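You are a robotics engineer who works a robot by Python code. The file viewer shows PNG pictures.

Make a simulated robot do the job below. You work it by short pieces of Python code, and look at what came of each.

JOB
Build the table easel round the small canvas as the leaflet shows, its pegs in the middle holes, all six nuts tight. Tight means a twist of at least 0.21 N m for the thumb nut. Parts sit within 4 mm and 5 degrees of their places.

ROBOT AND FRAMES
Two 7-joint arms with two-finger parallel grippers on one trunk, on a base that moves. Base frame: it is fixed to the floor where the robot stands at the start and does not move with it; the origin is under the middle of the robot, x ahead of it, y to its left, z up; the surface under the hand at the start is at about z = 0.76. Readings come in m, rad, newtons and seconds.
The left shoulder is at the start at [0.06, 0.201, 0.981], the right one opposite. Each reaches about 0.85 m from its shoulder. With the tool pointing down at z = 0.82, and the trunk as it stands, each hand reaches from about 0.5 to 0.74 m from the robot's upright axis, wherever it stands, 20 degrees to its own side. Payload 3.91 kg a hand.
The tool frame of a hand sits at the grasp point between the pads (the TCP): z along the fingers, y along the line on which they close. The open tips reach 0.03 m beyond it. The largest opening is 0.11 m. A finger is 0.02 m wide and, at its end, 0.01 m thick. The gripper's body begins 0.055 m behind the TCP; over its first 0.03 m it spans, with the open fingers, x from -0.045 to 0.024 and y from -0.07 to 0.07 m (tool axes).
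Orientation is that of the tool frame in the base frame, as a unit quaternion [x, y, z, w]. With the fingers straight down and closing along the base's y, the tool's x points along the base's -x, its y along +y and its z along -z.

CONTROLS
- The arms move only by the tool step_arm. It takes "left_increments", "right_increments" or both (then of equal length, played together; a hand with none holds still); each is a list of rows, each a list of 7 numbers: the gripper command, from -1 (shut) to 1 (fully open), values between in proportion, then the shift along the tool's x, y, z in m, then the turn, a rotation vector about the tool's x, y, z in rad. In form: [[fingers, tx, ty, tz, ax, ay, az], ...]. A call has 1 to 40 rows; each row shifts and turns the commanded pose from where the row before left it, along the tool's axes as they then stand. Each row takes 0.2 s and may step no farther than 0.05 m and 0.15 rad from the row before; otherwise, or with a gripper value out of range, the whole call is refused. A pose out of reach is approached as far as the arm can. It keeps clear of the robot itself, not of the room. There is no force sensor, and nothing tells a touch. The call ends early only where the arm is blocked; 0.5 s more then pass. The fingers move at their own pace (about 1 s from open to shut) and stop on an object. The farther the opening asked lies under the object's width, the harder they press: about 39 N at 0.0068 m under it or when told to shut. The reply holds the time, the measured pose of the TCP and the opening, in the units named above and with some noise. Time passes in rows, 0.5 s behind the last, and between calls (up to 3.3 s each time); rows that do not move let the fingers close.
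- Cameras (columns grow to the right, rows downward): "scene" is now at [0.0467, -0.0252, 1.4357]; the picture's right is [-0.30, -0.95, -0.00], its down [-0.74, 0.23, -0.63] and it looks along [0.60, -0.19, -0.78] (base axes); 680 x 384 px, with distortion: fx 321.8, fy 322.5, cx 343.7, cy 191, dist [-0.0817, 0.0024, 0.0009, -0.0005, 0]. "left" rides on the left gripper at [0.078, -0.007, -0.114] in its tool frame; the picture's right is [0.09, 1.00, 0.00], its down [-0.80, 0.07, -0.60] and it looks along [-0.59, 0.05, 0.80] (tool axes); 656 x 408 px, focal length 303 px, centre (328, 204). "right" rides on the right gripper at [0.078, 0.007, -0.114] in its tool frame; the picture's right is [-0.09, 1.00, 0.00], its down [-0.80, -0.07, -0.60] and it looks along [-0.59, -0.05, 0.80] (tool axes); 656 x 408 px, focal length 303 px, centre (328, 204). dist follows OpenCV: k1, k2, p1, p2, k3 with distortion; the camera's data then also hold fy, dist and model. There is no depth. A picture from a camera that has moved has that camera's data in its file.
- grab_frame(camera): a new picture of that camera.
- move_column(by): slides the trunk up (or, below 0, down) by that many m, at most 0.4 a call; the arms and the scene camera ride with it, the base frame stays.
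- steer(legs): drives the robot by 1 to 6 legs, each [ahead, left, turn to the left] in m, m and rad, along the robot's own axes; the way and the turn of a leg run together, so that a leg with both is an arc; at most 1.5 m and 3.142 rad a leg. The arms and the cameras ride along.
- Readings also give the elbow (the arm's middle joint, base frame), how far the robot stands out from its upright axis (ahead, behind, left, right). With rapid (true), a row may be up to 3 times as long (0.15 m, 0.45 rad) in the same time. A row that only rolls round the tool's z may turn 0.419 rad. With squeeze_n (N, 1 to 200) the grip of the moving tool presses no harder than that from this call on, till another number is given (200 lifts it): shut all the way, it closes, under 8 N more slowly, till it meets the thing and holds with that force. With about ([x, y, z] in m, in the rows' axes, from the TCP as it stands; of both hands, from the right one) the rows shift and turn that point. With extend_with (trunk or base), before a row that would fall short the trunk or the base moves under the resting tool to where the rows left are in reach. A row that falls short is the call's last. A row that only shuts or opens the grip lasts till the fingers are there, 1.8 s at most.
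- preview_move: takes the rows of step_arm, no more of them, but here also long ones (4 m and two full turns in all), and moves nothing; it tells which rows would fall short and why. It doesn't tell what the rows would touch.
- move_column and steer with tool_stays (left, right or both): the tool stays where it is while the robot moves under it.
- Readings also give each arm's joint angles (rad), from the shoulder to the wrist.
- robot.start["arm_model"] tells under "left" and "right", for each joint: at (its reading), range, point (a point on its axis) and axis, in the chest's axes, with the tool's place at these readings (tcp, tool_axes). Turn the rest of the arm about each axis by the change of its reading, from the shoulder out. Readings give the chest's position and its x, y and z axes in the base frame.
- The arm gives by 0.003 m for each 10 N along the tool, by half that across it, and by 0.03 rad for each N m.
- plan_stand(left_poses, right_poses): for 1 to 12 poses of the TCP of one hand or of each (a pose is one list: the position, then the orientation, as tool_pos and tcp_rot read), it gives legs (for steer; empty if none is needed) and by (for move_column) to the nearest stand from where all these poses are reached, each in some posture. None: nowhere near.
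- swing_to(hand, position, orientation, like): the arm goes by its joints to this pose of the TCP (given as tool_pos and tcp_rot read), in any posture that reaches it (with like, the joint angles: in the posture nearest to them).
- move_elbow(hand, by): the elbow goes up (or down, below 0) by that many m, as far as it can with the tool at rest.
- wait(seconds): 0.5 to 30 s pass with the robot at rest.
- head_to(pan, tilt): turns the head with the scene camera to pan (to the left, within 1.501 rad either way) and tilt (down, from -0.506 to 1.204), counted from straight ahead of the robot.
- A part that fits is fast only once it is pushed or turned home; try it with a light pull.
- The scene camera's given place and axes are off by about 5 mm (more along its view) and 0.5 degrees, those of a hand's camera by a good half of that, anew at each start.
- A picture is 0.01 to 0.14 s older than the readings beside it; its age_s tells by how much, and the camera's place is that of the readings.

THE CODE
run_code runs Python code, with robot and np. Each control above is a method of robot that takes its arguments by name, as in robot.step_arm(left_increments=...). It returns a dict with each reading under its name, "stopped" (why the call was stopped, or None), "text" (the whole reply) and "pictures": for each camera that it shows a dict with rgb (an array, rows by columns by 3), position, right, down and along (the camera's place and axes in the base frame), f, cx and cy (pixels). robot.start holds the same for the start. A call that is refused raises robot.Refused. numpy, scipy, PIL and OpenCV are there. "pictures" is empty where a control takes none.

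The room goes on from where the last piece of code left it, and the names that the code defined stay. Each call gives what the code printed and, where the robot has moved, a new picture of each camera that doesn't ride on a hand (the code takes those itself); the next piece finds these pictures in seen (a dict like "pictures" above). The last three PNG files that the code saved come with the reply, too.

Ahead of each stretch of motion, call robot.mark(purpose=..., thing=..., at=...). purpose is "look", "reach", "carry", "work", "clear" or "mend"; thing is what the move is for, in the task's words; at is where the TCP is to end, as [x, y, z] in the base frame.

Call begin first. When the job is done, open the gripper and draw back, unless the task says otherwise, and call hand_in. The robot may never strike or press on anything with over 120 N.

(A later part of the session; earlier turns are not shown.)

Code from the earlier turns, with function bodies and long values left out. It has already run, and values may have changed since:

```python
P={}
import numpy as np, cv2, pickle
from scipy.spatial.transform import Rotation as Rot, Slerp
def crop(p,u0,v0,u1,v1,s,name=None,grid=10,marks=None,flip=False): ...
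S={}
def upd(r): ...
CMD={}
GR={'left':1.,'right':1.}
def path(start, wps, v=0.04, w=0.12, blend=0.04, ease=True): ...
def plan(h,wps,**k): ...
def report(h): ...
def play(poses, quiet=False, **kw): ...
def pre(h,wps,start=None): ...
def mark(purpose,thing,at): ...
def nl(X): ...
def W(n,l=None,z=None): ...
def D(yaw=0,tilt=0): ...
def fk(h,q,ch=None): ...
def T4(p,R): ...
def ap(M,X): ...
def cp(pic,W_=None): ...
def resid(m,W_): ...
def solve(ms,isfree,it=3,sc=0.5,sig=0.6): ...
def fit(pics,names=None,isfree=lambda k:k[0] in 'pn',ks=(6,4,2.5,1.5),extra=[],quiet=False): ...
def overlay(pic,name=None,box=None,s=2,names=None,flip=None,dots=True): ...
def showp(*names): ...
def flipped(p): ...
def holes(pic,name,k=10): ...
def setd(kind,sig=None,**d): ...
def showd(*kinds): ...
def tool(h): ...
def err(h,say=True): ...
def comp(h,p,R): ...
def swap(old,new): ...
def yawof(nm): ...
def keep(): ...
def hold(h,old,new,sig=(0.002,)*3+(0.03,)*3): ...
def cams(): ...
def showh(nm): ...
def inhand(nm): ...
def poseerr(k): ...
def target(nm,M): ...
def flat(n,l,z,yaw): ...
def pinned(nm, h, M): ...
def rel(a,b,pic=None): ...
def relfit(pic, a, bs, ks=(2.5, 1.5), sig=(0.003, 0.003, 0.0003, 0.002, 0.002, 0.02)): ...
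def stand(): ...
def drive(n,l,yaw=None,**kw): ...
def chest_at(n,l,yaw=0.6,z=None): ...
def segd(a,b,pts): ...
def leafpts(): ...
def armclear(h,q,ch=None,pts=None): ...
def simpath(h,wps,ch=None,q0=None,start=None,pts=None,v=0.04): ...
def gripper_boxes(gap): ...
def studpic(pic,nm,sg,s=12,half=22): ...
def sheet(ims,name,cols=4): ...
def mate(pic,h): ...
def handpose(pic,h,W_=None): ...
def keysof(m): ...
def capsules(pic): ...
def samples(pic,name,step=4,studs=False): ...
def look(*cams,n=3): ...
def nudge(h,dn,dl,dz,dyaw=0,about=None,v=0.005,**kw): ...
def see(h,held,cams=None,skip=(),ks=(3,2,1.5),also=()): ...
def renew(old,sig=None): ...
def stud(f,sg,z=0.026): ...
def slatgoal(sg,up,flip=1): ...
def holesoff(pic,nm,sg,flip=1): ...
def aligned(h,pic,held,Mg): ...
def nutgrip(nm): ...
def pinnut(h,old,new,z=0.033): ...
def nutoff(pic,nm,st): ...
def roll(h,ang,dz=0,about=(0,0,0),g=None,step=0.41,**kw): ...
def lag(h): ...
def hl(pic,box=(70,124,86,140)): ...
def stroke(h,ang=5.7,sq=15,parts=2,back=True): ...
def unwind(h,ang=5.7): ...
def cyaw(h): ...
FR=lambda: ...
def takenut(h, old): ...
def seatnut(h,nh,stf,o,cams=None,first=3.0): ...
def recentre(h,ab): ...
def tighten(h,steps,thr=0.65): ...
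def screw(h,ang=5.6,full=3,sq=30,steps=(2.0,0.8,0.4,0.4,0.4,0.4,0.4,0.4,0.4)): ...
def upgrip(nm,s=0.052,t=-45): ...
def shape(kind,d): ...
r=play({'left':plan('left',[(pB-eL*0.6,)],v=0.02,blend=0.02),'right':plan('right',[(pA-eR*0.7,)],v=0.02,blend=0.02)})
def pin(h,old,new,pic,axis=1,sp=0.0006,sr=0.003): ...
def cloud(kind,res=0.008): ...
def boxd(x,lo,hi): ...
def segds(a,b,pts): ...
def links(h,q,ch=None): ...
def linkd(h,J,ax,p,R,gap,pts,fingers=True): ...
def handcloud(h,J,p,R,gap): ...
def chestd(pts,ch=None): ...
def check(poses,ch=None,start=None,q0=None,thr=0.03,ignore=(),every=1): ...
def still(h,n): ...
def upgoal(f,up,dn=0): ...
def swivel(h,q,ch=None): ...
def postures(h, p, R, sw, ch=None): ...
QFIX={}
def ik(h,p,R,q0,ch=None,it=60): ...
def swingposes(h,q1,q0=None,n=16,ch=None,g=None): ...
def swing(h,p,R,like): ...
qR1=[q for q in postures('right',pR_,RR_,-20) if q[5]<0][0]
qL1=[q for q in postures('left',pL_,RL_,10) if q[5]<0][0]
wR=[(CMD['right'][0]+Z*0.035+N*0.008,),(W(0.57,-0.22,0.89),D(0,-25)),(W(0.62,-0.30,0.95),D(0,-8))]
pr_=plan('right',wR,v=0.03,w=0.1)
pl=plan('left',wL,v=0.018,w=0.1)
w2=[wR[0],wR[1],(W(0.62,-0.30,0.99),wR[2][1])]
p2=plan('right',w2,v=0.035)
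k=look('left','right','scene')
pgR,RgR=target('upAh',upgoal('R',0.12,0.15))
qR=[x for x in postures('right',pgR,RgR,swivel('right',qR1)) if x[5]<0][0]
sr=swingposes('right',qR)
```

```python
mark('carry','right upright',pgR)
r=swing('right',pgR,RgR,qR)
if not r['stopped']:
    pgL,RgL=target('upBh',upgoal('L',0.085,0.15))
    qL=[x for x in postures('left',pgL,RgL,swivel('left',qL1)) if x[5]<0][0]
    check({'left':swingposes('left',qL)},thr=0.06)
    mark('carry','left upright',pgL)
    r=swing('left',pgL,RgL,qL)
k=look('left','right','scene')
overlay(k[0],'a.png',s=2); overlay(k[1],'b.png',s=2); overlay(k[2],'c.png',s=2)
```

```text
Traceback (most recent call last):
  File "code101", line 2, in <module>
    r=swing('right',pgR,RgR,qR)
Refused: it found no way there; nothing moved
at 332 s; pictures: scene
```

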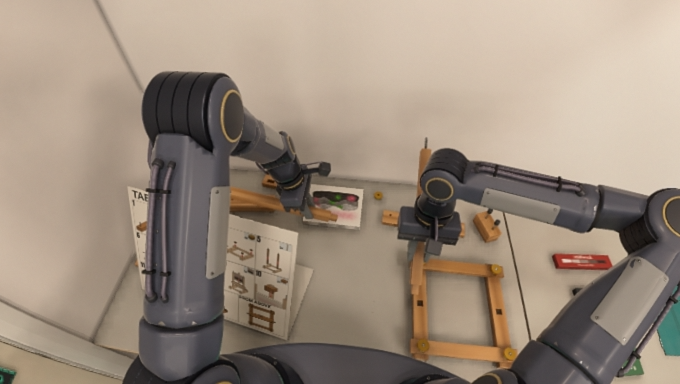

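```python
print([round(x[0][2],3) for x in sr])
pz=plan('right',[(pgR,RgR)],v=0.035)
q=check({'right':pz},thr=0.06); print(swivel('right',q['right']),swivel('right',S['right_q']),swivel('right',qR))
pre('right',[(pgR,RgR)])
qq=S['right_q']
for p,R,g in pz:
    qq,e=ik('right',p,R,qq); print(qq.round(2),round(swivel('right',qq)))
for sw in (-10,-20,-40,-60,-80): print(sw,[x.round(2) for x in postures('right',pgR,RgR,sw)])
ch=chest_at(0.10,-0.2)
p_,R_=target('upAh',upgoal('R',0.0,0))
for sw in (-10,-20,-40,-60,-80): print(sw,[(x.round(2),nl(fk('right',x,ch)[2][3]).round(2)) for x in postures('right',p_,R_,sw,ch)])
```

```text
[np.float64(0.979), np.float64(0.967), np.float64(0.958), np.float64(0.949), np.float64(0.942), np.float64(0.936), np.float64(0.931), np.float64(0.928), np.float64(0.926), np.float64(0.926), np.float64(0.928), np.float64(0.931), np.float64(0.938), np.float64(0.947), np.float64(0.959), np.float64(0.973)]
rows 11 ik err 0.0000 {'right': ([1.63, 1.11, 1.37, 2.23, -2.46, 0.66, 1.11], [0.3, -0.71, 1.17])}
   
-78.07017595831348 -73.86750824059021 -20.035741527553164
every row is in reach
[ 0.65  1.    1.26  2.03 -1.18  1.44  1.22] -73
[ 0.74  0.95  1.28  2.09 -1.27  1.38  1.19] -72
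[ 0.85  0.92  1.31  2.14 -1.38  1.3   1.17] -71
[ 0.96  0.89  1.33  2.2  -1.49  1.22  1.15] -70
[ 1.08  0.87  1.35  2.24 -1.61  1.14  1.14] -70
[ 1.19  0.87  1.36  2.27 -1.76  1.05  1.13] -69
[ 1.31  0.89  1.37  2.29 -1.91  0.96  1.13] -70
[ 1.42  0.93  1.37  2.29 -2.08  0.87  1.13] -71
[ 1.51  0.99  1.37  2.28 -2.25  0.78  1.13] -73
[ 1.6   1.07  1.37  2.25 -2.4   0.7   1.12] -76
[ 1.63  1.11  1.37  2.23 -2.46  0.66  1.11] -78
-10 [array([ 0.42,  0.48, -0.24,  2.23, -0.66, -0.65,  0.01])]
-20 [array([ 0.75,  0.47,  0.15,  2.23, -0.53, -0.56, -0.23]), array([0.75, 0.47, 0.15, 2.23, 2.61, 0.56, 2.91])]
-40 [array([ 1.28,  0.61,  0.78,  2.23, -0.09, -0.45, -0.88])]
-60 [array([ 1.53,  0.86,  1.15,  2.23,  0.41, -0.51, -1.58]), array([ 1.53,  0.86,  1.15,  2.23, -2.73,  0.51,  1.56])]
-80 [array([ 1.64,  1.14,  1.39,  2.23,  0.7 , -0.68, -2.07]), array([ 1.64,  1.14,  1.39,  2.23, -2.44,  0.68,  1.07])]
-10 [(array([ 0.54,  0.91, -0.17,  2.13, -0.5 , -0.94, -0.22]), array([ 0.39, -0.6 ,  1.28])), (array([ 0.54,  0.91, -0.17,  2.13,  2.64,  0.94,  2.92]), array([ 0.39, -0.6 ,  1.28]))]
-20 [(array([ 0.72,  0.9 ,  0.05,  2.13, -0.47, -0.87, -0.4 ]), array([ 0.36, -0.63,  1.27])), (array([0.73, 0.9 , 0.05, 2.13, 2.67, 0.87, 2.74]), array([ 0.36, -0.63,  1.27]))]
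-40 [(array([ 1.08,  0.97,  0.45,  2.13, -0.33, -0.74, -0.8 ]), array([ 0.3 , -0.69,  1.23])), (array([1.08, 0.97, 0.45, 2.13, 2.81, 0.74, 2.34]), array([ 0.3 , -0.69,  1.23]))]
-60 [(array([ 1.35,  1.14,  0.78,  2.13, -0.11, -0.67, -1.28]), array([ 0.23, -0.73,  1.16]))]
-80 [(array([ 1.54,  1.37,  1.03,  2.13,  0.14, -0.68, -1.79]), array([ 0.17, -0.73,  1.08]))]
at 332 s; pictures: scene
```

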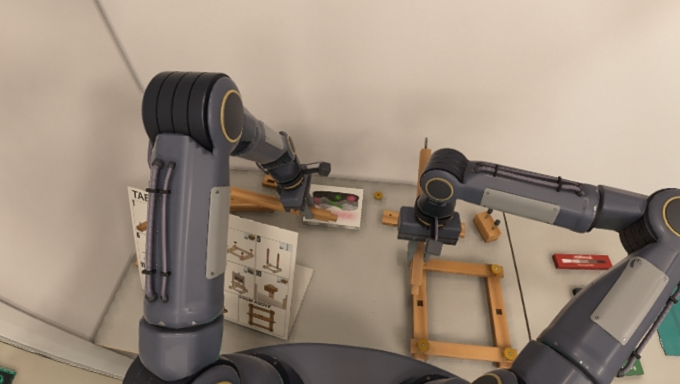

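```python
for up in (0.085,0.10,0.12):
  for dn in (0.15,0.18):
    for sw in (-10,-20,-35):
        p_,R_=target('upAh',upgoal('R',up,dn))
        qs=[x for x in postures('right',p_,R_,sw) if x[5]<0]
        if not qs: continue
        s_=swingposes('right',qs[0]); zs=np.array([x[0][2] for x in s_])
        tz=min(ap(T4(x[0],x[1])@inhand('upAh'),[-0.02,0,0.011])[2] for x in s_)
        print(up,dn,sw,'dip %.3f'%(min(p_[2],0.99)-zs.min()),'tenon z %.3f'%tz)
for i in (2,4,6):
    qq=S['right_q']
    for p,R,g in pz[:i+1]: qq,e=ik('right',p,R,qq)
    s_=swingposes('right',qR,qq); zs=np.array([x[0][2] for x in s_]); print(i,min(pgR[2],pz[i][0][2])-zs.min())
```

```text
0.085 0.15 -10 dip 0.053 tenon z 0.800
0.085 0.15 -20 dip 0.031 tenon z 0.821
0.085 0.15 -35 dip 0.001 tenon z 0.843
0.085 0.18 -10 dip 0.054 tenon z 0.798
0.085 0.18 -20 dip 0.032 tenon z 0.819
0.085 0.18 -35 dip 0.002 tenon z 0.843
0.1 0.15 -10 dip 0.062 tenon z 0.807
0.1 0.15 -20 dip 0.037 tenon z 0.830
0.1 0.15 -35 dip 0.003 tenon z 0.858
0.1 0.18 -10 dip 0.063 tenon z 0.806
0.1 0.18 -20 dip 0.038 tenon z 0.828
0.1 0.18 -35 dip 0.003 tenon z 0.857
0.12 0.15 -10 dip 0.074 tenon z 0.817
0.12 0.15 -20 dip 0.048 tenon z 0.841
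0.12 0.15 -35 dip 0.007 tenon z 0.876
0.12 0.18 -10 dip 0.075 tenon z 0.815
0.12 0.18 -20 dip 0.049 tenon z 0.840
0.12 0.18 -35 dip 0.007 tenon z 0.875
2 0.04488598677162792
4 0.04531125297066818
6 0.0510613149952488
at 332 s; pictures: none, as the robot has not moved
```

```python
pgR,RgR=target('upAh',upgoal('R',0.09,0.15))
qR=[x for x in postures('right',pgR,RgR,-34) if x[5]<0][0]
check({'right':swingposes('right',qR)},thr=0.06)
pgL,RgL=target('upBh',upgoal('L',0.08,0.15))
qL=[x for x in postures('left',pgL,RgL,swivel('left',qL1)) if x[5]<0][0]
sl=swingposes('left',qL); print([round(float(x[0][2]),3) for x in sl],swivel('left',qL))
check({'left':sl},start={'right':(pgR,RgR),'left':CMD['left']},q0={'right':qR},thr=0.06)
mark('carry','right upright',pgR)
r=swing('right',pgR,RgR,qR)
if not r['stopped']:
    mark('carry','left upright',pgL)
    r=swing('left',pgL,RgL,qL)
k=look('left','right','scene')
overlay(k[0],'a.png',s=2); overlay(k[1],'b.png',s=2); overlay(k[2],'c.png',s=2)
```

```text
rows 16 ik err 0.0000 {'right': ([1.1, 0.64, 0.54, 2.21, -0.3, -0.54, -0.66], [0.41, -0.64, 1.32])}
   upAh-footL_29 46@11; upAh-footR_30 52@15; upAh-slatF_27 58@13
[0.9, 0.899, 0.9, 0.901, 0.903, 0.906, 0.908, 0.911, 0.913, 0.916, 0.918, 0.92, 0.922, 0.924, 0.926, 0.928] 9.975342276873139
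rows 16 ik err 0.0000 {'left': ([-0.98, 1.32, -0.03, 1.65, 1.26, -1.0, -0.58], [0.49, -0.2, 1.3])}
   upBh-footL_29 43@15; upBh-slatF_27 53@15
Traceback (most recent call last):
  File "code104", line 9, in <module>
    r=swing('right',pgR,RgR,qR)
Refused: it found no way there; nothing moved
at 332 s; pictures: scene
```

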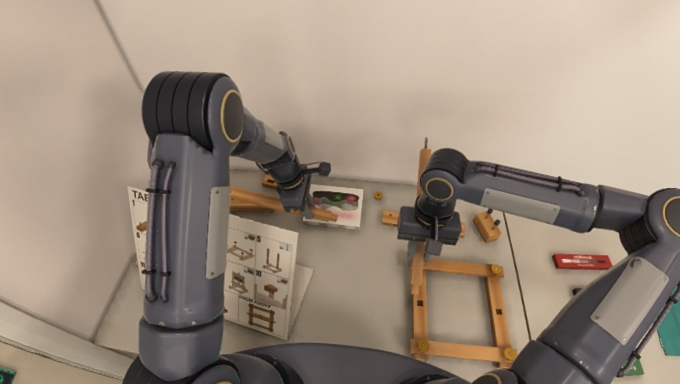

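```python
def trace(h,poses,q=None,ch=None,every=1):
    q=S[h+'_q'] if q is None else q
    for i,(p,R,g) in enumerate(poses):
        q,e=ik(h,p,R,q,ch)
        if i%every==0 or i==len(poses)-1: print(' ',i,q.round(2),round(swivel(h,q,ch)),'%.4f'%e,nl(fk(h,q,ch)[2][3]).round(2))
    return q
for dl in (0.2,):
    sh=W(0,dl,0)
    pR2,RR2=target('upAh',upgoal('R',0.08,0.15)); pL2,RL2=target('upBh',upgoal('L',0.08,0.15))
    pR2=pR2+sh; pL2=pL2+sh
    a=plan('right',[(pR2,RR2)],v=0.035); b=plan('left',[(pL2,RL2)],v=0.035)
    trace('right',a,every=2); print(); trace('left',b,every=2)
    for sw in (0,20,40,60,80): print(sw,[x.round(2) for x in postures('left',pL2,RL2,sw)])
    check({'right':a,'left':b},thr=0.06)
```

```text
0 [ 0.62  1.01  1.25  2.02 -1.19  1.44  1.24] -73 0.0000 [ 0.55 -0.59  1.24]
  2 [ 0.66  0.98  1.23  2.13 -1.41  1.31  1.33] -71 0.0000 [ 0.53 -0.6   1.25]
  4 [ 0.69  0.96  1.17  2.23 -1.7   1.21  1.47] -69 0.0000 [ 0.53 -0.61  1.25]
  6 [ 0.71  1.    1.08  2.31 -2.08  1.18  1.66] -68 0.0000 [ 0.53 -0.61  1.24]
  8 [ 0.75  1.09  0.97  2.36 -2.5   1.24  1.82] -69 0.0000 [ 0.53 -0.62  1.21]
  10 [ 0.78  1.18  0.88  2.36 -2.79  1.3   1.89] -70 0.0000 [ 0.54 -0.63  1.18]

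  0 [-0.29  0.93 -0.42  1.62  0.36  0.66  1.28] 1 0.0002 [0.57 0.02 1.35]
  2 [-0.42  0.92 -0.47  1.71  0.27  0.5   1.25] -1 0.0000 [ 0.55 -0.01  1.36]
  4 [-0.57  0.93 -0.54  1.8   0.19  0.35  1.24] -5 0.0000 [ 0.54 -0.04  1.37]
  6 [-0.73  0.97 -0.62  1.89  0.12  0.19  1.24] -10 0.0000 [ 0.52 -0.08  1.37]
  8 [-0.9   1.05 -0.72  1.97  0.07  0.04  1.24] -17 0.0000 [ 0.49 -0.13  1.37]
  10 [-1.06  1.16 -0.81  2.04  0.06 -0.12  1.23] -25 0.0000 [ 0.46 -0.18  1.35]
  12 [-1.21  1.29 -0.89  2.1   0.08 -0.27  1.2 ] -34 0.0000 [ 0.43 -0.23  1.32]
  14 [-1.34  1.45 -0.94  2.15  0.12 -0.42  1.17] -44 0.0000 [ 0.39 -0.27  1.28]
  16 [-1.45  1.61 -0.97  2.19  0.18 -0.55  1.13] -54 0.0000 [ 0.35 -0.29  1.23]
  17 [-1.47  1.64 -0.97  2.2   0.2  -0.58  1.12] -56 0.0000 [ 0.34 -0.3   1.22]
0 [array([-0.81,  1.13, -0.31,  2.2 ,  0.67, -1.01, -0.03])]
20 [array([-0.49,  1.09,  0.02,  2.2 ,  0.66, -1.21, -0.31]), array([-0.49,  1.09,  0.02,  2.2 , -2.48,  1.21,  2.83])]
40 [array([-0.16,  1.15,  0.35,  2.2 ,  0.59, -1.4 , -0.58]), array([-0.16,  1.15,  0.35,  2.2 , -2.55,  1.4 ,  2.56])]
60 [array([ 0.12,  1.29,  0.63,  2.2 , -2.66,  1.57,  2.28]), array([ 0.12,  1.29,  0.63,  2.2 ,  0.48, -1.57, -0.86])]
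80 [array([ 0.34,  1.49,  0.85,  2.2 ,  0.33, -1.7 , -1.16]), array([ 0.34,  1.49,  0.85,  2.2 , -2.81,  1.7 ,  1.98])]
rows 18 ik err 0.0002 {'right': ([0.78, 1.18, 0.88, 2.36, -2.79, 1.3, 1.89], [0.54, -0.63, 1.18]), 'left': ([-1.47, 1.64, -0.97, 2.2, 0.2, -0.58, 1.12], [0.34, -0.3, 1.22])}
   arms 22@17; l.body-leaflet 24@12; l.wrist-leaflet 30@10; upAh-footL_29 41@9; upAh-slatF_27 52@9; l.fore-leaflet 54@10
at 332 s; pictures: none, as the robot has not moved
```

```python
QFIX.clear()
def jposes(h,qs,n,ch=None,g=None):
    qs=np.array(qs); d=np.r_[0,np.cumsum(np.linalg.norm(np.diff(qs,axis=0),axis=1))]; o=[]
    for s in np.linspace(0,1,n+1)[1:]:
        q=np.array([np.interp(s*d[-1],d,qs[:,i]) for i in range(7)]); t,T,_,_=fk(h,q,ch); o.append((t,T,GR[h] if g is None else g))
    return o
for sw in (-34,-50,-65):
    qR=[x for x in postures('right',pgR,RgR,sw) if x[5]<0][0]; print(sw,qR.round(2))
    a=jposes('right',[S['right_q'],qR],20); trace('right',a,every=3); print([round(float(x[0][2]),3) for x in a[::2]])
print('left'); b=jposes('left',[S['left_q'],qL],20); trace('left',b,every=3)
```

```text
-34 [ 1.1   0.64  0.54  2.21 -0.3  -0.54 -0.66]
  0 [ 0.66  1.06  1.27  2.01 -1.14  1.42  1.17] -76 0.0000 [ 0.55 -0.6   1.23]
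  3 [ 0.8   1.17  1.32  2.04 -1.16  1.29  0.99] -83 0.0000 [ 0.53 -0.63  1.18]
  6 [ 0.95  1.26  1.37  2.07 -1.23  1.14  0.84] -89 0.0000 [ 0.5  -0.66  1.14]
  9 [ 1.11  1.33  1.39  2.11 -1.36  0.98  0.74] -92 0.0000 [ 0.46 -0.68  1.11]
  12 [ 1.27  1.35  1.39  2.14 -1.58  0.81  0.7 ] -93 0.0000 [ 0.41 -0.7   1.09]
  15 [ 1.43  1.34  1.39  2.17 -1.93  0.7   0.78] -92 0.0000 [ 0.36 -0.71  1.09]
  18 [ 1.6   1.37  1.41  2.2  -2.35  0.75  0.86] -93 0.0000 [ 0.3  -0.71  1.08]
  19 [ 1.66  1.38  1.43  2.21 -2.47  0.79  0.87] -93 0.0000 [ 0.28 -0.71  1.08]
[0.983, 0.97, 0.961, 0.955, 0.951, 0.948, 0.944, 0.942, 0.94, 0.941]
-50 [ 1.38  0.8   0.89  2.21  0.04 -0.51 -1.17]
  0 [ 0.67  1.06  1.28  2.01 -1.12  1.42  1.14] -77 0.0000 [ 0.55 -0.6   1.22]
  3 [ 0.84  1.2   1.38  2.04 -1.1   1.28  0.9 ] -87 0.0000 [ 0.52 -0.64  1.17]
  6 [ 1.    1.33  1.46  2.07 -1.14  1.13  0.71] -95 0.0000 [ 0.49 -0.66  1.11]
  9 [ 1.16  1.43  1.51  2.11 -1.27  0.95  0.58] -101 0.0000 [ 0.45 -0.68  1.07]
  12 [ 1.31  1.46  1.51  2.14 -1.51  0.77  0.54] -102 0.0000 [ 0.4  -0.7   1.06]
  15 [ 1.46  1.45  1.48  2.17 -1.91  0.66  0.67] -99 0.0000 [ 0.35 -0.71  1.06]
  18 [ 1.62  1.47  1.48  2.2  -2.33  0.78  0.77] -99 0.0000 [ 0.3  -0.71  1.05]
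  19 [ 1.67  1.46  1.47  2.21 -2.45  0.84  0.78] -98 0.0000 [ 0.28 -0.71  1.05]
[0.985, 0.979, 0.979, 0.982, 0.986, 0.987, 0.985, 0.978, 0.966, 0.951]
-65 [ 1.53  0.99  1.12  2.21  0.35 -0.56 -1.64]
  0 [ 0.68  1.07  1.3   2.01 -1.11  1.42  1.12] -78 0.0000 [ 0.55 -0.61  1.22]
  3 [ 0.86  1.25  1.43  2.04 -1.05  1.27  0.83] -90 0.0000 [ 0.52 -0.64  1.15]
  6 [ 1.02  1.42  1.53  2.07 -1.08  1.1   0.6 ] -102 0.0000 [ 0.49 -0.66  1.08]
  9 [ 1.17  1.54  1.59  2.11 -1.22  0.9   0.45] -109 0.0000 [ 0.45 -0.67  1.03]
  12 [ 1.32  1.57  1.59  2.14 -1.5   0.69  0.44] -109 0.0000 [ 0.4  -0.69  1.02]
  15 [ 1.48  1.55  1.55  2.17 -1.98  0.62  0.64] -106 0.0000 [ 0.35 -0.7   1.02]
  18 [ 1.63  1.54  1.53  2.2  -2.36  0.8   0.72] -104 0.0000 [ 0.3  -0.7   1.02]
  19 [ 1.68  1.52  1.51  2.21 -2.43  0.88  0.72] -102 0.0000 [ 0.28 -0.7   1.03]
[0.986, 0.986, 0.994, 1.007, 1.019, 1.025, 1.023, 1.011, 0.989, 0.96]
left
  0 [-0.28  0.94 -0.36  1.61  0.38  0.59  1.22] 3 0.0000 [0.57 0.02 1.35]
  3 [-0.35  0.99 -0.25  1.62  0.35  0.32  1.08] 8 0.0000 [0.57 0.   1.34]
  6 [-0.48  1.05 -0.23  1.62  0.29  0.08  1.  ] 8 0.0000 [ 0.57 -0.04  1.33]
  9 [-0.72  1.15 -0.35  1.63  0.28 -0.11  0.99] -1 0.0000 [ 0.54 -0.12  1.33]
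  12 [-1.03  1.29 -0.57  1.64  0.37 -0.19  0.98] -17 0.0000 [ 0.48 -0.2   1.32]
  15 [-1.36  1.5  -0.82  1.64  0.51 -0.13  0.96] -39 0.0000 [ 0.38 -0.28  1.27]
  18 [-1.67  1.75 -1.03  1.65  0.6   0.07  0.98] -62 0.0000 [ 0.28 -0.31  1.19]
  19 [-1.76  1.83 -1.08  1.65  0.59  0.15  0.98] -68 0.0000 [ 0.25 -0.31  1.16]
at 332 s; pictures: none, as the robot has not moved
```

```python
def reswivel(h,q,sw,ch=None):
    p,R,_,_=fk(h,q,ch); q=q.copy()
    for _ in range(200):
        t,T,pts,axs=fk(h,q,ch); s0=swivel(h,q,ch); e=np.r_[p-t,0.3*(R*T.inv()).as_rotvec(),0.2*np.radians(np.clip(sw-s0,-3,3))]
        if np.linalg.norm(e)<2e-4: break
        js=np.zeros(7)
        for i in range(4): q2=q.copy(); q2[i]+=1e-4; js[i]=0.2*np.radians(swivel(h,q2,ch)-s0)/1e-4
        J=np.vstack([np.cross(axs,t-pts).T,0.3*axs.T,js]); q=q+np.linalg.solve(J.T@J+1e-6*np.eye(7),J.T@e)
    return q
for sw in (-30,-15,0):
    q0=reswivel('right',S['right_q'],sw); print('SW',sw,q0.round(2),nl(fk('right',q0)[2][3]))
    a=plan('right',[(pR2,RR2)],v=0.035); trace('right',a,q0,every=2)
print(nl(S['r']['right_elbow']),nl(S['r']['left_elbow']))
for sw in (25,45):
    q0=reswivel('left',S['left_q'],sw); print('SW left',sw,q0.round(2),nl(fk('left',q0)[2][3]))
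    b=plan('left',[(pL2,RL2)],v=0.035); trace('left',b,q0,every=3)
for nm,wp in (('yaw first',[(W(0.76,-0.10,0.93),D(10,-10)),(pL2,RL2)]),('mid',[(W(0.76,-0.12,0.93),D(30,0)),(pL2,RL2)])):
    print(nm); b=plan('left',wp,v=0.035); trace('left',b,every=3); check({'left':b},start={'left':CMD['left'],'right':(pR2,RR2)},thr=0.05)
```

```text
SW -30 [ 0.01  0.56  0.34  2.   -0.58  0.95  0.77] [ 0.4933 -0.476   1.3993]
  0 [ 0.    0.56  0.33  2.02 -0.62  0.9   0.79] -29 0.0000 [ 0.49 -0.48  1.4 ]
  2 [-0.06  0.52  0.23  2.13 -0.86  0.66  0.97] -26 0.0001 [ 0.48 -0.47  1.41]
  4 [-0.23  0.52 -0.01  2.23 -1.33  0.41  1.41] -19 0.0000 [ 0.48 -0.44  1.42]
  6 [-0.2   0.59 -0.03  2.31 -2.22  0.48  2.25] -19 0.0000 [ 0.5  -0.44  1.41]
  8 [-0.02  0.72  0.09  2.36 -2.66  0.82  2.56] -24 0.0001 [ 0.54 -0.46  1.37]
  10 [ 0.12  0.85  0.16  2.36 -2.83  1.07  2.6 ] -28 0.0048 [ 0.56 -0.48  1.33]
SW -15 [-0.39  0.54 -0.15  2.   -0.29  0.85  0.51] [ 0.4735 -0.4132  1.4261]
  0 [-0.4   0.54 -0.17  2.02 -0.32  0.8   0.52] -15 0.0000 [ 0.47 -0.41  1.43]
  2 [-0.48  0.52 -0.27  2.13 -0.48  0.52  0.65] -12 0.0000 [ 0.46 -0.4   1.43]
  4 [-0.69  0.59 -0.56  2.23 -0.72  0.17  0.9 ] -2 0.0000 [ 0.46 -0.36  1.44]
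  6 [-0.99  0.91 -0.99  2.31 -0.69 -0.34  1.04] 22 0.0000 [ 0.46 -0.24  1.4 ]
  8 [-1.03  1.22 -1.08  2.36 -0.38 -0.75  0.97] 38 0.0001 [ 0.47 -0.16  1.33]
  10 [-0.99  1.4  -1.06  2.36 -0.16 -0.97  0.93] 45 0.0000 [ 0.49 -0.13  1.28]
SW 0 [-0.75  0.62 -0.61  2.    0.05  0.82  0.2 ] [ 0.4558 -0.3449  1.4352]
  0 [-0.76  0.62 -0.62  2.02  0.03  0.76  0.2 ] 0 0.0000 [ 0.45 -0.35  1.44]
  2 [-0.8   0.61 -0.67  2.13 -0.01  0.47  0.23] 1 0.0000 [ 0.45 -0.34  1.44]
  4 [-0.82  0.65 -0.72  2.23 -0.04  0.13  0.26] 4 0.0000 [ 0.45 -0.33  1.44]
  6 [-0.8   0.75 -0.74  2.31 -0.03 -0.25  0.27] 8 0.0000 [ 0.47 -0.31  1.42]
  8 [-0.74  0.9  -0.72  2.36  0.   -0.66  0.29] 12 0.0000 [ 0.51 -0.28  1.39]
  10 [-0.68  1.04 -0.7   2.36  0.05 -0.94  0.31] 15 0.0000 [ 0.54 -0.26  1.36]
[ 0.5471 -0.5917  1.2415] [0.5668 0.03   1.3486]
SW left 25 [ 0.09  0.88  0.11  1.61 -0.28  0.67  1.78] [0.5653 0.1224 1.325 ]
  0 [ 0.06  0.88  0.09  1.62 -0.31  0.65  1.79] 24 0.0000 [0.57 0.12 1.33]
  3 [-0.19  0.85 -0.07  1.76 -0.54  0.47  1.87] 17 0.0000 [0.56 0.06 1.36]
  6 [-0.54  0.89 -0.37  1.89 -0.79  0.26  2.05] 3 0.0000 [ 0.53 -0.03  1.38]
  9 [-1.02  1.14 -0.83  2.   -0.9  -0.07  2.23] -25 0.0001 [ 0.47 -0.17  1.35]
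  12 [-1.36  1.54 -1.11  2.1  -0.69 -0.38  2.17] -54 0.0000 [ 0.38 -0.28  1.26]
  15 [-1.59  1.89 -1.19  2.17 -0.45 -0.56  2.05] -76 0.0000 [ 0.3  -0.31  1.14]
  17 [-1.69  2.03 -1.19  2.2  -0.33 -0.61  1.98] -85 0.0002 [ 0.28 -0.31  1.09]
SW left 45 [ 0.38  0.96  0.54  1.61 -0.77  0.8   2.12] [0.562  0.1888 1.2786]
  0 [ 0.35  0.96  0.52  1.62 -0.8   0.79  2.12] 44 0.0002 [0.56 0.18 1.28]
  3 [ 0.16  0.89  0.39  1.76 -1.07  0.68  2.24] 37 0.0000 [0.57 0.14 1.32]
  6 [-0.07  0.86  0.24  1.89 -1.43  0.62  2.46] 30 0.0000 [0.56 0.09 1.34]
  9 [-0.24  0.89  0.14  2.   -1.84  0.7   2.71] 25 0.0000 [0.56 0.04 1.35]
  12 [-0.35  0.95  0.11  2.1  -2.16  0.89  2.83] 24 0.0000 [0.57 0.01 1.35]
  15 [-0.45  1.04  0.05  2.17 -2.39  1.11  2.85] 21 0.0000 [ 0.57 -0.03  1.33]
  17 [-0.49  1.09  0.01  2.2  -2.48  1.21  2.83] 19 0.0000 [ 0.57 -0.05  1.33]
yaw first
  0 [-0.27  0.93 -0.41  1.59  0.37  0.7   1.26] 1 0.0001 [0.57 0.03 1.34]
  3 [-0.29  0.95 -0.36  1.52  0.24  0.8   1.07] 3 0.0000 [0.57 0.02 1.34]
  6 [-0.31  0.97 -0.31  1.46  0.12  0.89  0.88] 5 0.0000 [0.57 0.01 1.34]
  9 [-0.34  0.99 -0.26  1.41  0.01  0.96  0.68] 7 0.0000 [0.57 0.   1.34]
  12 [-0.38  1.   -0.23  1.41 -0.11  0.97  0.5 ] 9 0.0000 [ 0.57 -0.01  1.34]
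  15 [-0.59  0.91 -0.37  1.74 -0.24  0.48  0.66] 3 0.0001 [ 0.53 -0.04  1.38]
  18 [-0.98  1.04 -0.72  2.   -0.29 -0.04  0.92] -17 0.0001 [ 0.47 -0.14  1.38]
  21 [-1.33  1.42 -0.94  2.16  0.02 -0.47  1.04] -43 0.0001 [ 0.39 -0.26  1.29]
  23 [-1.46  1.62 -0.96  2.2   0.23 -0.59  1.07] -54 0.0000 [ 0.35 -0.3   1.23]
rows 24 ik err 0.0001 {'left': ([-1.46, 1.62, -0.96, 2.2, 0.23, -0.59, 1.07], [0.35, -0.3, 1.23])}
   upBh-backwall -16@12; l.body-leaflet 28@19; l.wrist-leaflet 39@20; arms 46@23
mid
  0 [-0.28  0.93 -0.41  1.59  0.36  0.7   1.27] 1 0.0001 [0.57 0.02 1.35]
  3 [-0.37  0.96 -0.4   1.56  0.22  0.74  1.14] 1 0.0000 [ 0.56 -0.    1.35]
  6 [-0.46  0.98 -0.38  1.52  0.08  0.77  1.  ] 1 0.0000 [ 0.56 -0.03  1.35]
  9 [-0.56  0.98 -0.38  1.53 -0.06  0.75  0.87] 1 0.0000 [ 0.55 -0.05  1.36]
  12 [-0.83  0.98 -0.57  1.81 -0.2   0.3   1.  ] -9 0.0000 [ 0.5  -0.1   1.38]
  15 [-1.18  1.22 -0.87  2.04 -0.19 -0.16  1.15] -30 0.0001 [ 0.43 -0.21  1.34]
  18 [-1.46  1.61 -0.99  2.18  0.09 -0.53  1.2 ] -55 0.0000 [ 0.35 -0.3   1.23]
  19 [-1.5   1.68 -1.    2.2   0.15 -0.57  1.2 ] -58 0.0000 [ 0.34 -0.3   1.21]
rows 20 ik err 0.0001 {'left': ([-1.5, 1.68, -1.0, 2.2, 0.15, -0.57, 1.2], [0.34, -0.3, 1.21])}
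   upBh-backwall 24@9; arms 29@19; l.body-leaflet 32@19; l.wrist-leaflet 47@17
at 332 s; pictures: none, as the robot has not moved
```

```python
import time
def endq(h,poses,q,ch=None):
    em=0; mx=0
    for p,R,g in poses:
        q2,e=ik(h,p,R,q,ch); em=max(em,e); mx=max(mx,np.abs(q2-q).max()); q=q2
    return q,em,mx
def search(h,pg,Rg,q0s,swt,sign=-1,start=None,ch=None,n=120,seed=0,tmax=25,x0=None):
    st=start or CMD[h]; rng=np.random.default_rng(seed); t0=time.time()
    def mk(x):
        s=np.clip(x[6],0.15,0.85); pm=st[0]+(pg-st[0])*s+x[:3]*0.05; Rm=Rot.from_rotvec(x[3:6]*0.5)*st[1]*Rot.from_rotvec((st[1].inv()*Rg).as_rotvec()*s)
        return path((st[0],st[1],GR[h]),[(pm,Rm,GR[h]),(pg,Rg,GR[h])],v=0.035,blend=0.1)
    def cost(x):
        a=mk(x); c=len(a)*0.3+np.sum(x[:3]**2)*2
        for q0 in q0s:
            q,em,mx=endq(h,a,q0,ch); c+=(abs(swivel(h,q,ch)-swt)*0.15+(20 if q[5]*sign<0 else 0)+em*2000+max(0,mx-0.25)*20)/len(q0s)
        return c
    x=np.array([0,0,0,0,0,0,0.5]) if x0 is None else x0; best=cost(x); sg=0.7
    while time.time()-t0<tmax:
        sg=0.7*(1-(time.time()-t0)/tmax)+0.08
        y=x+rng.normal(size=7)*sg*np.array([.5,.5,.5,1,1,1,.25]); c=cost(y)
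        if c<best: best,x=c,y
    return mk(x),x,best
q0=S['right_q']
aR,xR,c=search('right',pR2,RR2,[reswivel('right',q0,s) for s in(-33,-27)],-20,tmax=20); print(xR,c,len(aR)); trace('right',aR,reswivel('right',q0,-30),every=2)
q0=S['left_q']
aL,xL,c=search('left',pL2,RL2,[reswivel('left',q0,s) for s in(-2,4)],15,tmax=20); print(xL,c,len(aL)); trace('left',aL,every=2)
```

```text
[-0.0183 -0.1545  0.0383  0.8187 -1.4921  0.0784 -0.2943] 5.908695667134864 17
  0 [ 0.02  0.56  0.34  2.01 -0.59  0.92  0.76] -30 0.0001 [ 0.49 -0.48  1.4 ]
  2 [ 0.1   0.48  0.36  2.11 -0.6   0.72  0.72] -30 0.0000 [ 0.47 -0.49  1.41]
  4 [ 0.25  0.41  0.4   2.23 -0.59  0.42  0.6 ] -29 0.0000 [ 0.44 -0.51  1.41]
  6 [ 0.5   0.41  0.52  2.34 -0.56  0.12  0.42] -32 0.0001 [ 0.43 -0.54  1.4 ]
  8 [ 0.75  0.5   0.63  2.41 -0.62 -0.14  0.28] -36 0.0000 [ 0.43 -0.58  1.37]
  10 [ 0.44  0.52  0.29  2.43 -0.45 -0.42  0.1 ] -28 0.0001 [ 0.46 -0.55  1.38]
  12 [ 0.12  0.62  0.04  2.43 -0.08 -0.69 -0.17] -22 0.0001 [ 0.51 -0.49  1.38]
  14 [-0.05  0.77 -0.05  2.38  0.17 -0.94 -0.31] -19 0.0000 [ 0.55 -0.45  1.36]
  16 [-0.1   0.84 -0.07  2.36  0.25 -1.02 -0.34] -18 0.0001 [ 0.56 -0.43  1.35]
[ 0.0232  0.0392  0.0304 -0.8617 -1.0604 -0.7933  0.2327] 7.495176790753856 22
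  0 [-0.27  0.92 -0.41  1.61  0.38  0.66  1.27] 2 0.0000 [0.57 0.03 1.35]
  2 [-0.25  0.88 -0.35  1.71  0.38  0.48  1.14] 5 0.0000 [0.56 0.04 1.36]
  4 [-0.15  0.82 -0.21  1.85  0.37  0.21  0.94] 12 0.0000 [0.55 0.07 1.36]
  6 [ 0.04  0.79  0.03  1.97  0.28 -0.07  0.76] 21 0.0000 [0.55 0.12 1.35]
  8 [ 0.25  0.83  0.23  2.05  0.08 -0.31  0.65] 30 0.0000 [0.55 0.16 1.32]
  10 [ 0.31  0.87  0.28  2.11 -0.09 -0.49  0.57] 33 0.0000 [0.55 0.18 1.31]
  12 [ 0.11  0.87  0.15  2.17  0.02 -0.65  0.42] 28 0.0000 [0.56 0.13 1.32]
  14 [-0.12  0.9   0.03  2.2   0.21 -0.79  0.25] 22 0.0000 [0.57 0.07 1.34]
  16 [-0.33  0.96 -0.04  2.22  0.39 -0.92  0.08] 18 0.0000 [0.57 0.01 1.34]
  18 [-0.51  1.03 -0.1   2.21  0.55 -1.04 -0.08] 14 0.0000 [ 0.56 -0.05  1.34]
  20 [-0.62  1.09 -0.12  2.2   0.66 -1.12 -0.18] 12 0.0000 [ 0.55 -0.08  1.34]
  21 [-0.63  1.1  -0.12  2.2   0.67 -1.13 -0.2 ] 11 0.0000 [ 0.55 -0.09  1.34]
at 332 s; pictures: none, as the robot has not moved
```

```python
q0R=reswivel('right',S['right_q'],-30)
qe=check({'right':aR},q0={'right':q0R},thr=0.07)
check({'left':aL},start={'left':CMD['left'],'right':(pR2,RR2)},q0={'right':qe['right']},thr=0.07)
check({'left':aL,'right':aR},q0={'right':q0R},thr=0.07)
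for nm,a in (('upAh',aR),('upBh',aL)):
    print([nl(ap(T4(p,R)@inhand(nm),[0.317,0,0.011])).round(2).tolist() for p,R,g in a[::2]])
for s in (-40,-35,-25,-20):
    q,em,mx=endq('right',aR,reswivel('right',S['right_q'],s)); print(s,q.round(2),swivel('right',q),em,mx)
```

```text
rows 17 ik err 0.0002 {'right': ([-0.1, 0.84, -0.07, 2.36, 0.25, -1.02, -0.34], [0.56, -0.43, 1.35])}
   upAh-footL_29 43@14; upAh-slatF_27 53@16
rows 22 ik err 0.0001 {'left': ([-0.63, 1.1, -0.12, 2.2, 0.67, -1.13, -0.2], [0.55, -0.09, 1.34])}
   l.wrist-leaflet -38@14; l.fore-leaflet -16@10; l.cam-leaflet -5@12; l.body-leaflet 19@18
rows 22 ik err 0.0002 {'left': ([-0.63, 1.1, -0.12, 2.2, 0.67, -1.13, -0.2], [0.55, -0.09, 1.34]), 'right': ([-0.1, 0.84, -0.07, 2.36, 0.25, -1.02, -0.34], [0.56, -0.43, 1.35])}
   l.wrist-leaflet -38@14; l.fore-leaflet -16@10; l.cam-leaflet -5@12; l.body-leaflet 19@18; upAh-footL_29 43@14; upAh-slatF_27 53@16
[[0.84, -0.3, 1.09], [0.83, -0.32, 1.11], [0.81, -0.34, 1.14], [0.79, -0.38, 1.16], [0.76, -0.4, 1.17], [0.75, -0.4, 1.18], [0.74, -0.38, 1.19], [0.74, -0.35, 1.18], [0.73, -0.34, 1.18]]
[[0.76, 0.22, 0.94], [0.77, 0.21, 0.95], [0.79, 0.2, 0.96], [0.8, 0.19, 0.97], [0.82, 0.18, 0.99], [0.82, 0.16, 1.02], [0.81, 0.11, 1.06], [0.8, 0.05, 1.11], [0.78, -0.01, 1.14], [0.76, -0.08, 1.17], [0.74, -0.13, 1.18]]
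-40 [-0.26  0.86 -0.24  2.36  0.21 -0.99 -0.19] -9.950399771991833 0.00017130859442541352 0.23886501145669203
-35 [-0.19  0.85 -0.17  2.36  0.23 -1.01 -0.26] -13.457665714009941 0.00017355708046036487 0.22390673780758513
-25 [ 0.01  0.84  0.04  2.36  0.27 -1.05 -0.44] -22.90816706293386 0.00012318761374695438 0.22667629170702613
-20 [ 0.13  0.85  0.17  2.36  0.3  -1.08 -0.55] -28.903314235640035 0.00018140702107667257 0.2747369733307007
at 332 s; pictures: none, as the robot has not moved
```

```python
mark('carry','right upright',pR2)
r=upd(robot.move_elbow(hand='right',by=0.16)); print(r['text'][:300]); report('right'); print(swivel('right',S['right_q']),nl(r['right_elbow']))
q,em,mx=endq('right',aR,S['right_q']); print(q.round(2),swivel('right',q),em,mx)
if q[5]<0 and em<0.001 and abs(swivel('right',q)+20)<15:
    play({'right':aR}); print(swivel('right',S['right_q']))
k=look('right','scene')
overlay(k[0],'a.png',s=2); overlay(k[1],'b.png',s=2)
```

```text
time_s: 333.6
left_tool_pos: [0.6959, -0.3066, 0.8992]
left_tcp_rot: [-0.566, 0.814, -0.075, -0.106]
left_finger_gap: 0.0218
left_joint angles: [-0.269, 0.927, -0.414, 1.607, 0.384, 0.681, 1.285]
left_elbow: [0.5375, -0.1798, 1.3458]
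right_tool_pos: [0.4692, -0.5057, 0.9904]
right_tcp_rot: [0.188, 0
right pos [ 0.4692 -0.5057  0.9904] err mm [2.3 0.7 0.4] rot err deg [ 0.08 -0.08 -0.23] gap 0.0214 q [ 0.05  0.57  0.4   2.   -0.62  0.96  0.8 ] t 333.6
-31.93316018075915 [ 0.4924 -0.4868  1.394 ]
[-0.13  0.84 -0.11  2.36  0.24 -1.02 -0.31] -16.07885080033012 0.00015884621164447945 0.21007236218696507
right pos [ 0.5369 -0.5764  0.933 ] err mm [-0.5  0.2 -0.4] rot err deg [-0.22 -0.14 -0.11] gap 0.0214 q [-0.12  0.84 -0.1   2.36  0.25 -1.03 -0.32] t 337.3
-16.705414565563533
at 337 s; pictures: scene, a.png, b.png
```

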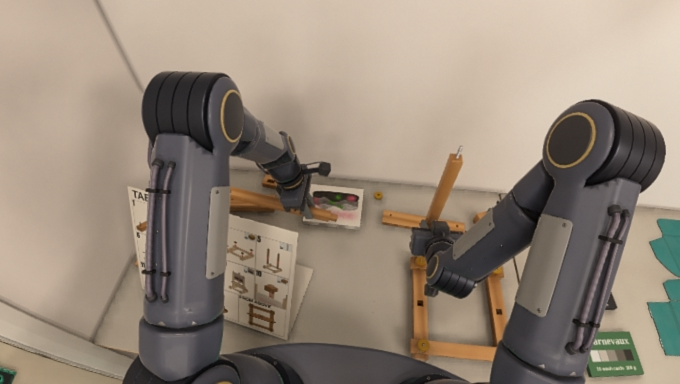

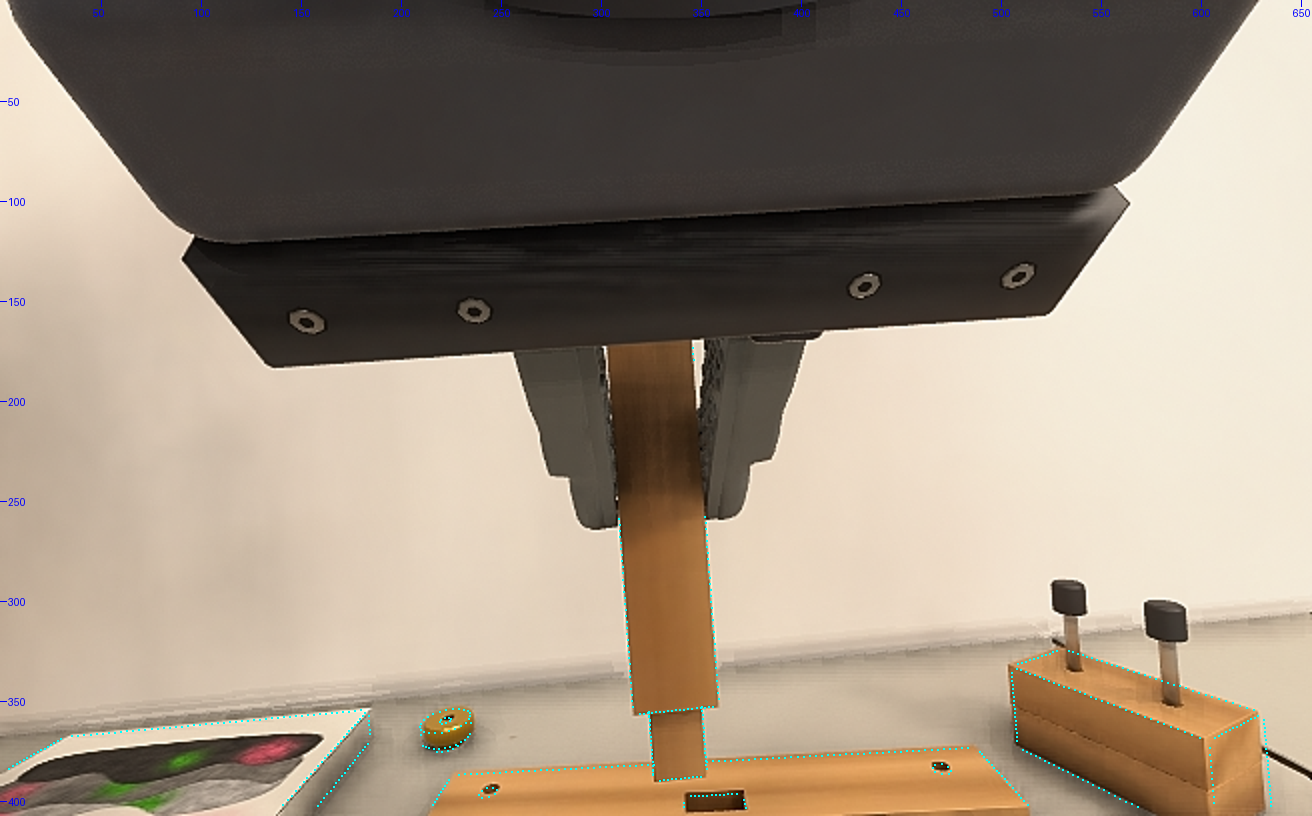

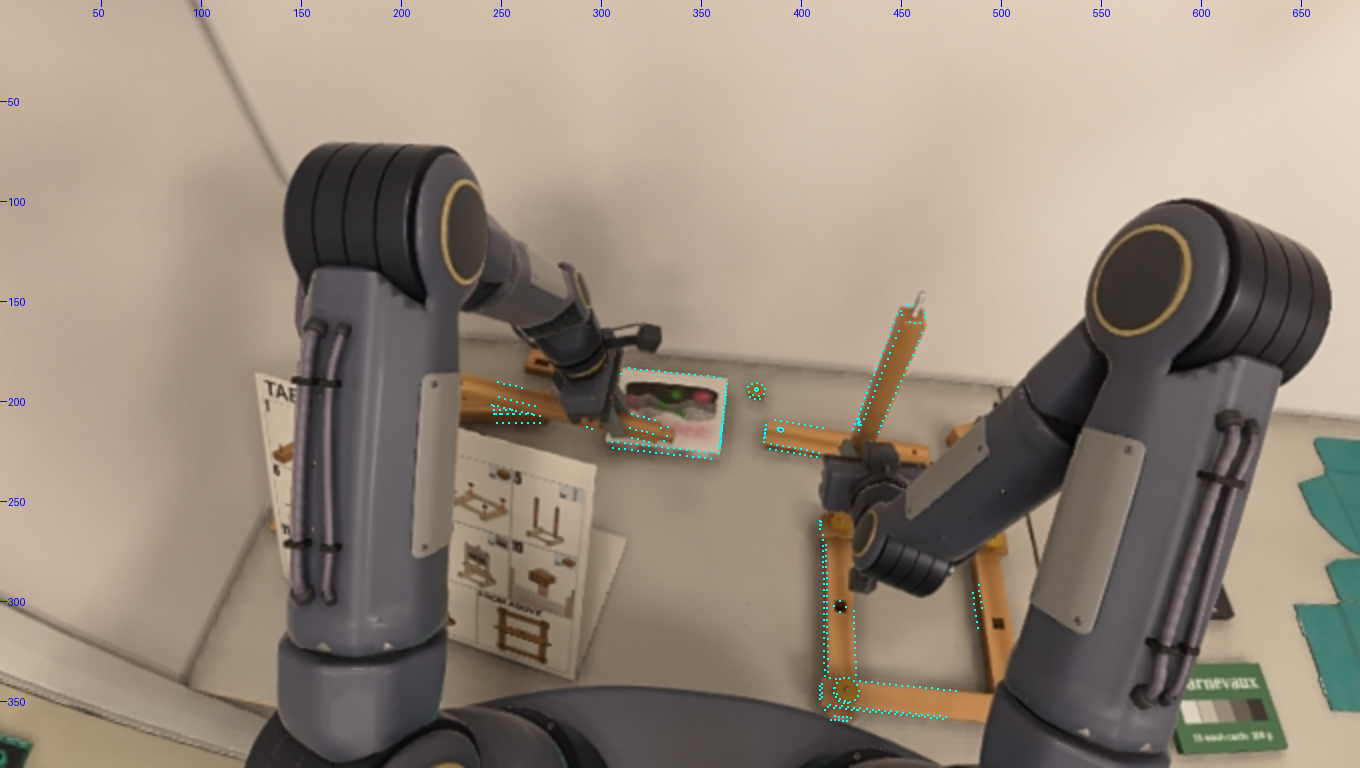

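```python
KPEG=k[0]
for dl in (0.2,0.17):
  pL2,RL2=target('upBh',upgoal('L',0.08,0.15)); pL2=pL2+W(0,dl,0)
  for sw in (0,15):
    qL=[x for x in postures('left',pL2,RL2,sw) if x[5]<0][0]
    sl=swingposes('left',qL); print(dl,sw,qL.round(2),min(x[0][2] for x in sl)); check({'left':sl},thr=0.06); QFIX.clear()
crop(flipped(P[KPEG]),500,280,656,408,8,'a.png')
```

```text
0.2 0 [-0.82  1.13 -0.31  2.2   0.67 -1.01 -0.03] 0.87309006829006
rows 16 ik err 0.0000 {'left': ([-0.82, 1.13, -0.31, 2.2, 0.67, -1.01, -0.03], [0.52, -0.13, 1.34])}
   l.wrist-leaflet 9@9; l.fore-leaflet 26@8; l.body-leaflet 32@15; upBh-table 35@8; upBh-canvas 41@6
0.2 15 [-0.57  1.09 -0.06  2.2   0.67 -1.16 -0.25] 0.8726217420855894
rows 16 ik err 0.0000 {'left': ([-0.57, 1.09, -0.06, 2.2, 0.67, -1.16, -0.25], [0.56, -0.07, 1.33])}
   l.wrist-leaflet 2@9; l.fore-leaflet 20@9; l.body-leaflet 32@15; upBh-table 36@8; upBh-canvas 37@7
0.17 0 [-0.88  1.16 -0.28  2.13  0.78 -0.97 -0.08] 0.8774643095296077
rows 16 ik err 0.0000 {'left': ([-0.88, 1.16, -0.28, 2.13, 0.78, -0.97, -0.08], [0.51, -0.15, 1.34])}
   l.wrist-leaflet 28@8; upBh-table 39@9; l.fore-leaflet 45@8; upBh-canvas 45@6; arms 53@14; l.body-leaflet 59@14
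0.17 15 [-0.64  1.12 -0.04  2.13  0.77 -1.14 -0.28] 0.8771008528633008
rows 16 ik err 0.0000 {'left': ([-0.64, 1.12, -0.04, 2.13, 0.77, -1.14, -0.28], [0.55, -0.09, 1.33])}
   l.wrist-leaflet 21@8; l.fore-leaflet 38@8; upBh-canvas 40@7; upBh-table 41@9; arms 53@15; l.body-leaflet 59@14
at 337 s; pictures: a.png
```

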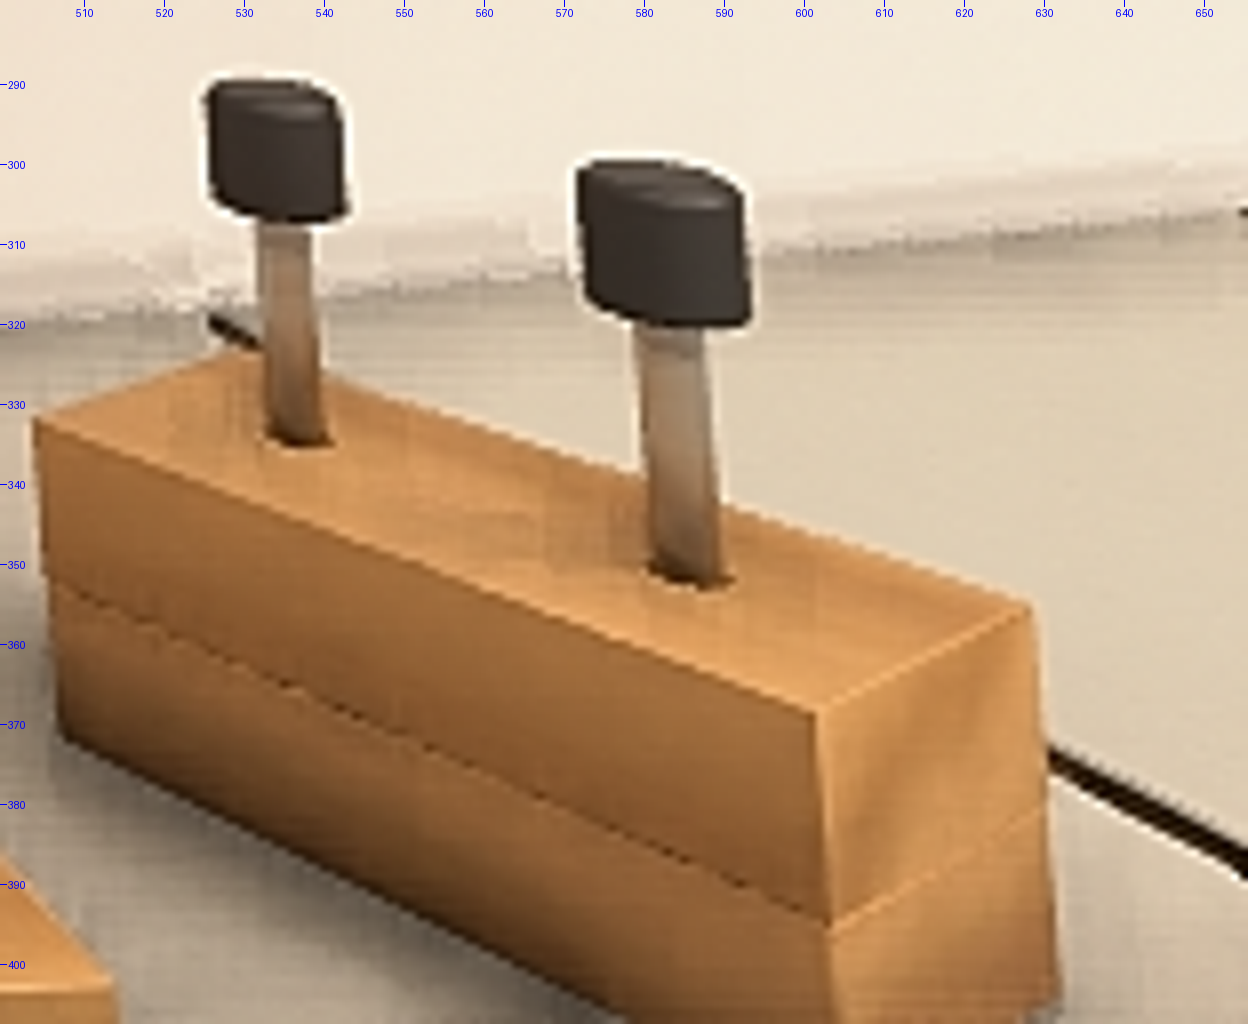

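```python
LP=leafpts()[::3]
def search2(h,pg,Rg,q0s,swt,sign=-1,start=None,ch=None,tmax=25,x0=None,extra=None,seed=0):
    st=start or CMD[h]; rng=np.random.default_rng(seed); t0=time.time()
    def mk(x):
        s=np.clip(x[6],0.15,0.85); pm=st[0]+(pg-st[0])*s+x[:3]*0.05; Rm=Rot.from_rotvec(x[3:6]*0.5)*st[1]*Rot.from_rotvec((st[1].inv()*Rg).as_rotvec()*s)
        return path((st[0],st[1],GR[h]),[(pm,Rm,GR[h]),(pg,Rg,GR[h])],v=0.035,blend=0.1)
    def cost(x):
        a=mk(x); c=len(a)*0.3+np.sum(x[:3]**2)*0.3
        for j,q in enumerate(q0s):
            em=mx=0; pen=0
            for p,R,g in a:
                q2,e=ik(h,p,R,q,ch); em=max(em,e); mx=max(mx,np.abs(q2-q).max()); q=q2
                if j==0 and extra: pen=max(pen,extra(h,p,R,q))
            c+=pen+(max(0,abs(swivel(h,q,ch)-swt)-5)*0.15+(20 if q[5]*sign<0 else 0)+em*2000+max(0,mx-0.25)*20)/len(q0s)
        return c
    x=np.array([0,0,0,0,0,0,0.5]) if x0 is None else x0; best=cost(x)
    while time.time()-t0<tmax:
        sg=0.5*(1-(time.time()-t0)/tmax)+0.08
        y=x+rng.normal(size=7)*sg*np.array([1.5,1.5,1.5,1,1,1,.25]); c=cost(y)
        if c<best: best,x=c,y
    return mk(x),x,best
def exL(h,p,R,q):
    t,T,J,ax=fk(h,q); d=min(v.min() for v in linkd(h,J,ax,p,R,0.03,LP,False).values()); tip=nl(ap(T4(p,R)@inhand('upBh'),[0.317,0,0.011]))
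    return max(0,0.05-d)*300+max(0,tip[0]-0.92)*300
pL2,RL2=target('upBh',upgoal('L',0.15,0.15)); pL2=pL2+W(0,0.19,0)
x0=xL.copy(); x0[:3]=W(0,-1,1.5)
aL,xL2,c=search2('left',pL2,RL2,[reswivel('left',S['left_q'],s) for s in(-2,4)],12,tmax=35,x0=x0,extra=exL); print(xL2,c,len(aL)); trace('left',aL,every=2)
check({'left':aL},thr=0.07); print([nl(p).round(2).tolist() for p,R,g in aL[::2]])
```

```text
[ 0.145  -1.1976  1.2155 -2.0491  0.9219  0.0355  0.7107] 11.02344781264065 25
  0 [-0.27  0.92 -0.41  1.61  0.39  0.67  1.27] 2 0.0000 [0.57 0.03 1.35]
  2 [-0.26  0.83 -0.32  1.73  0.42  0.5   1.16] 7 0.0000 [0.55 0.04 1.37]
  4 [-0.17  0.73 -0.12  1.87  0.47  0.25  0.97] 15 0.0001 [0.53 0.08 1.38]
  6 [ 0.06  0.69  0.22  1.98  0.47 -0.    0.77] 28 0.0001 [0.52 0.13 1.37]
  8 [ 0.29  0.75  0.56  2.06  0.32 -0.23  0.68] 41 0.0001 [0.53 0.17 1.34]
  10 [ 0.36  0.8   0.69  2.1   0.16 -0.37  0.63] 47 0.0000 [0.53 0.19 1.32]
  12 [ 0.2   0.74  0.55  2.13  0.21 -0.44  0.52] 40 0.0000 [0.53 0.16 1.35]
  14 [-0.03  0.68  0.35  2.16  0.35 -0.49  0.35] 32 0.0000 [0.52 0.11 1.38]
  16 [-0.24  0.67  0.19  2.18  0.5  -0.57  0.15] 25 0.0000 [0.51 0.07 1.4 ]
  18 [-0.42  0.7   0.06  2.2   0.63 -0.68 -0.04] 20 0.0000 [0.51 0.03 1.4 ]
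  20 [-0.56  0.76 -0.02  2.22  0.74 -0.81 -0.21] 16 0.0000 [ 0.5  -0.01  1.4 ]
  22 [-0.67  0.83 -0.08  2.23  0.81 -0.94 -0.34] 13 0.0000 [ 0.5  -0.04  1.4 ]
  24 [-0.71  0.86 -0.1   2.23  0.83 -0.99 -0.38] 12 0.0000 [ 0.5  -0.05  1.4 ]
rows 25 ik err 0.0001 {'left': ([-0.71, 0.86, -0.1, 2.23, 0.83, -0.99, -0.38], [0.5, -0.05, 1.4])}
   l.body-leaflet 42@7; l.wrist-leaflet 52@9; upBh-other arm 55@11; l.fore-leaflet 68@10
[[0.76, -0.03, 0.9], [0.76, -0.05, 0.92], [0.76, -0.08, 0.95], [0.76, -0.11, 0.98], [0.75, -0.14, 1.0], [0.75, -0.16, 1.02], [0.74, -0.17, 1.03], [0.74, -0.16, 1.02], [0.73, -0.16, 1.01], [0.72, -0.16, 1.01], [0.72, -0.15, 1.0], [0.71, -0.15, 1.0], [0.71, -0.15, 1.0]]
at 337 s; pictures: none, as the robot has not moved
```

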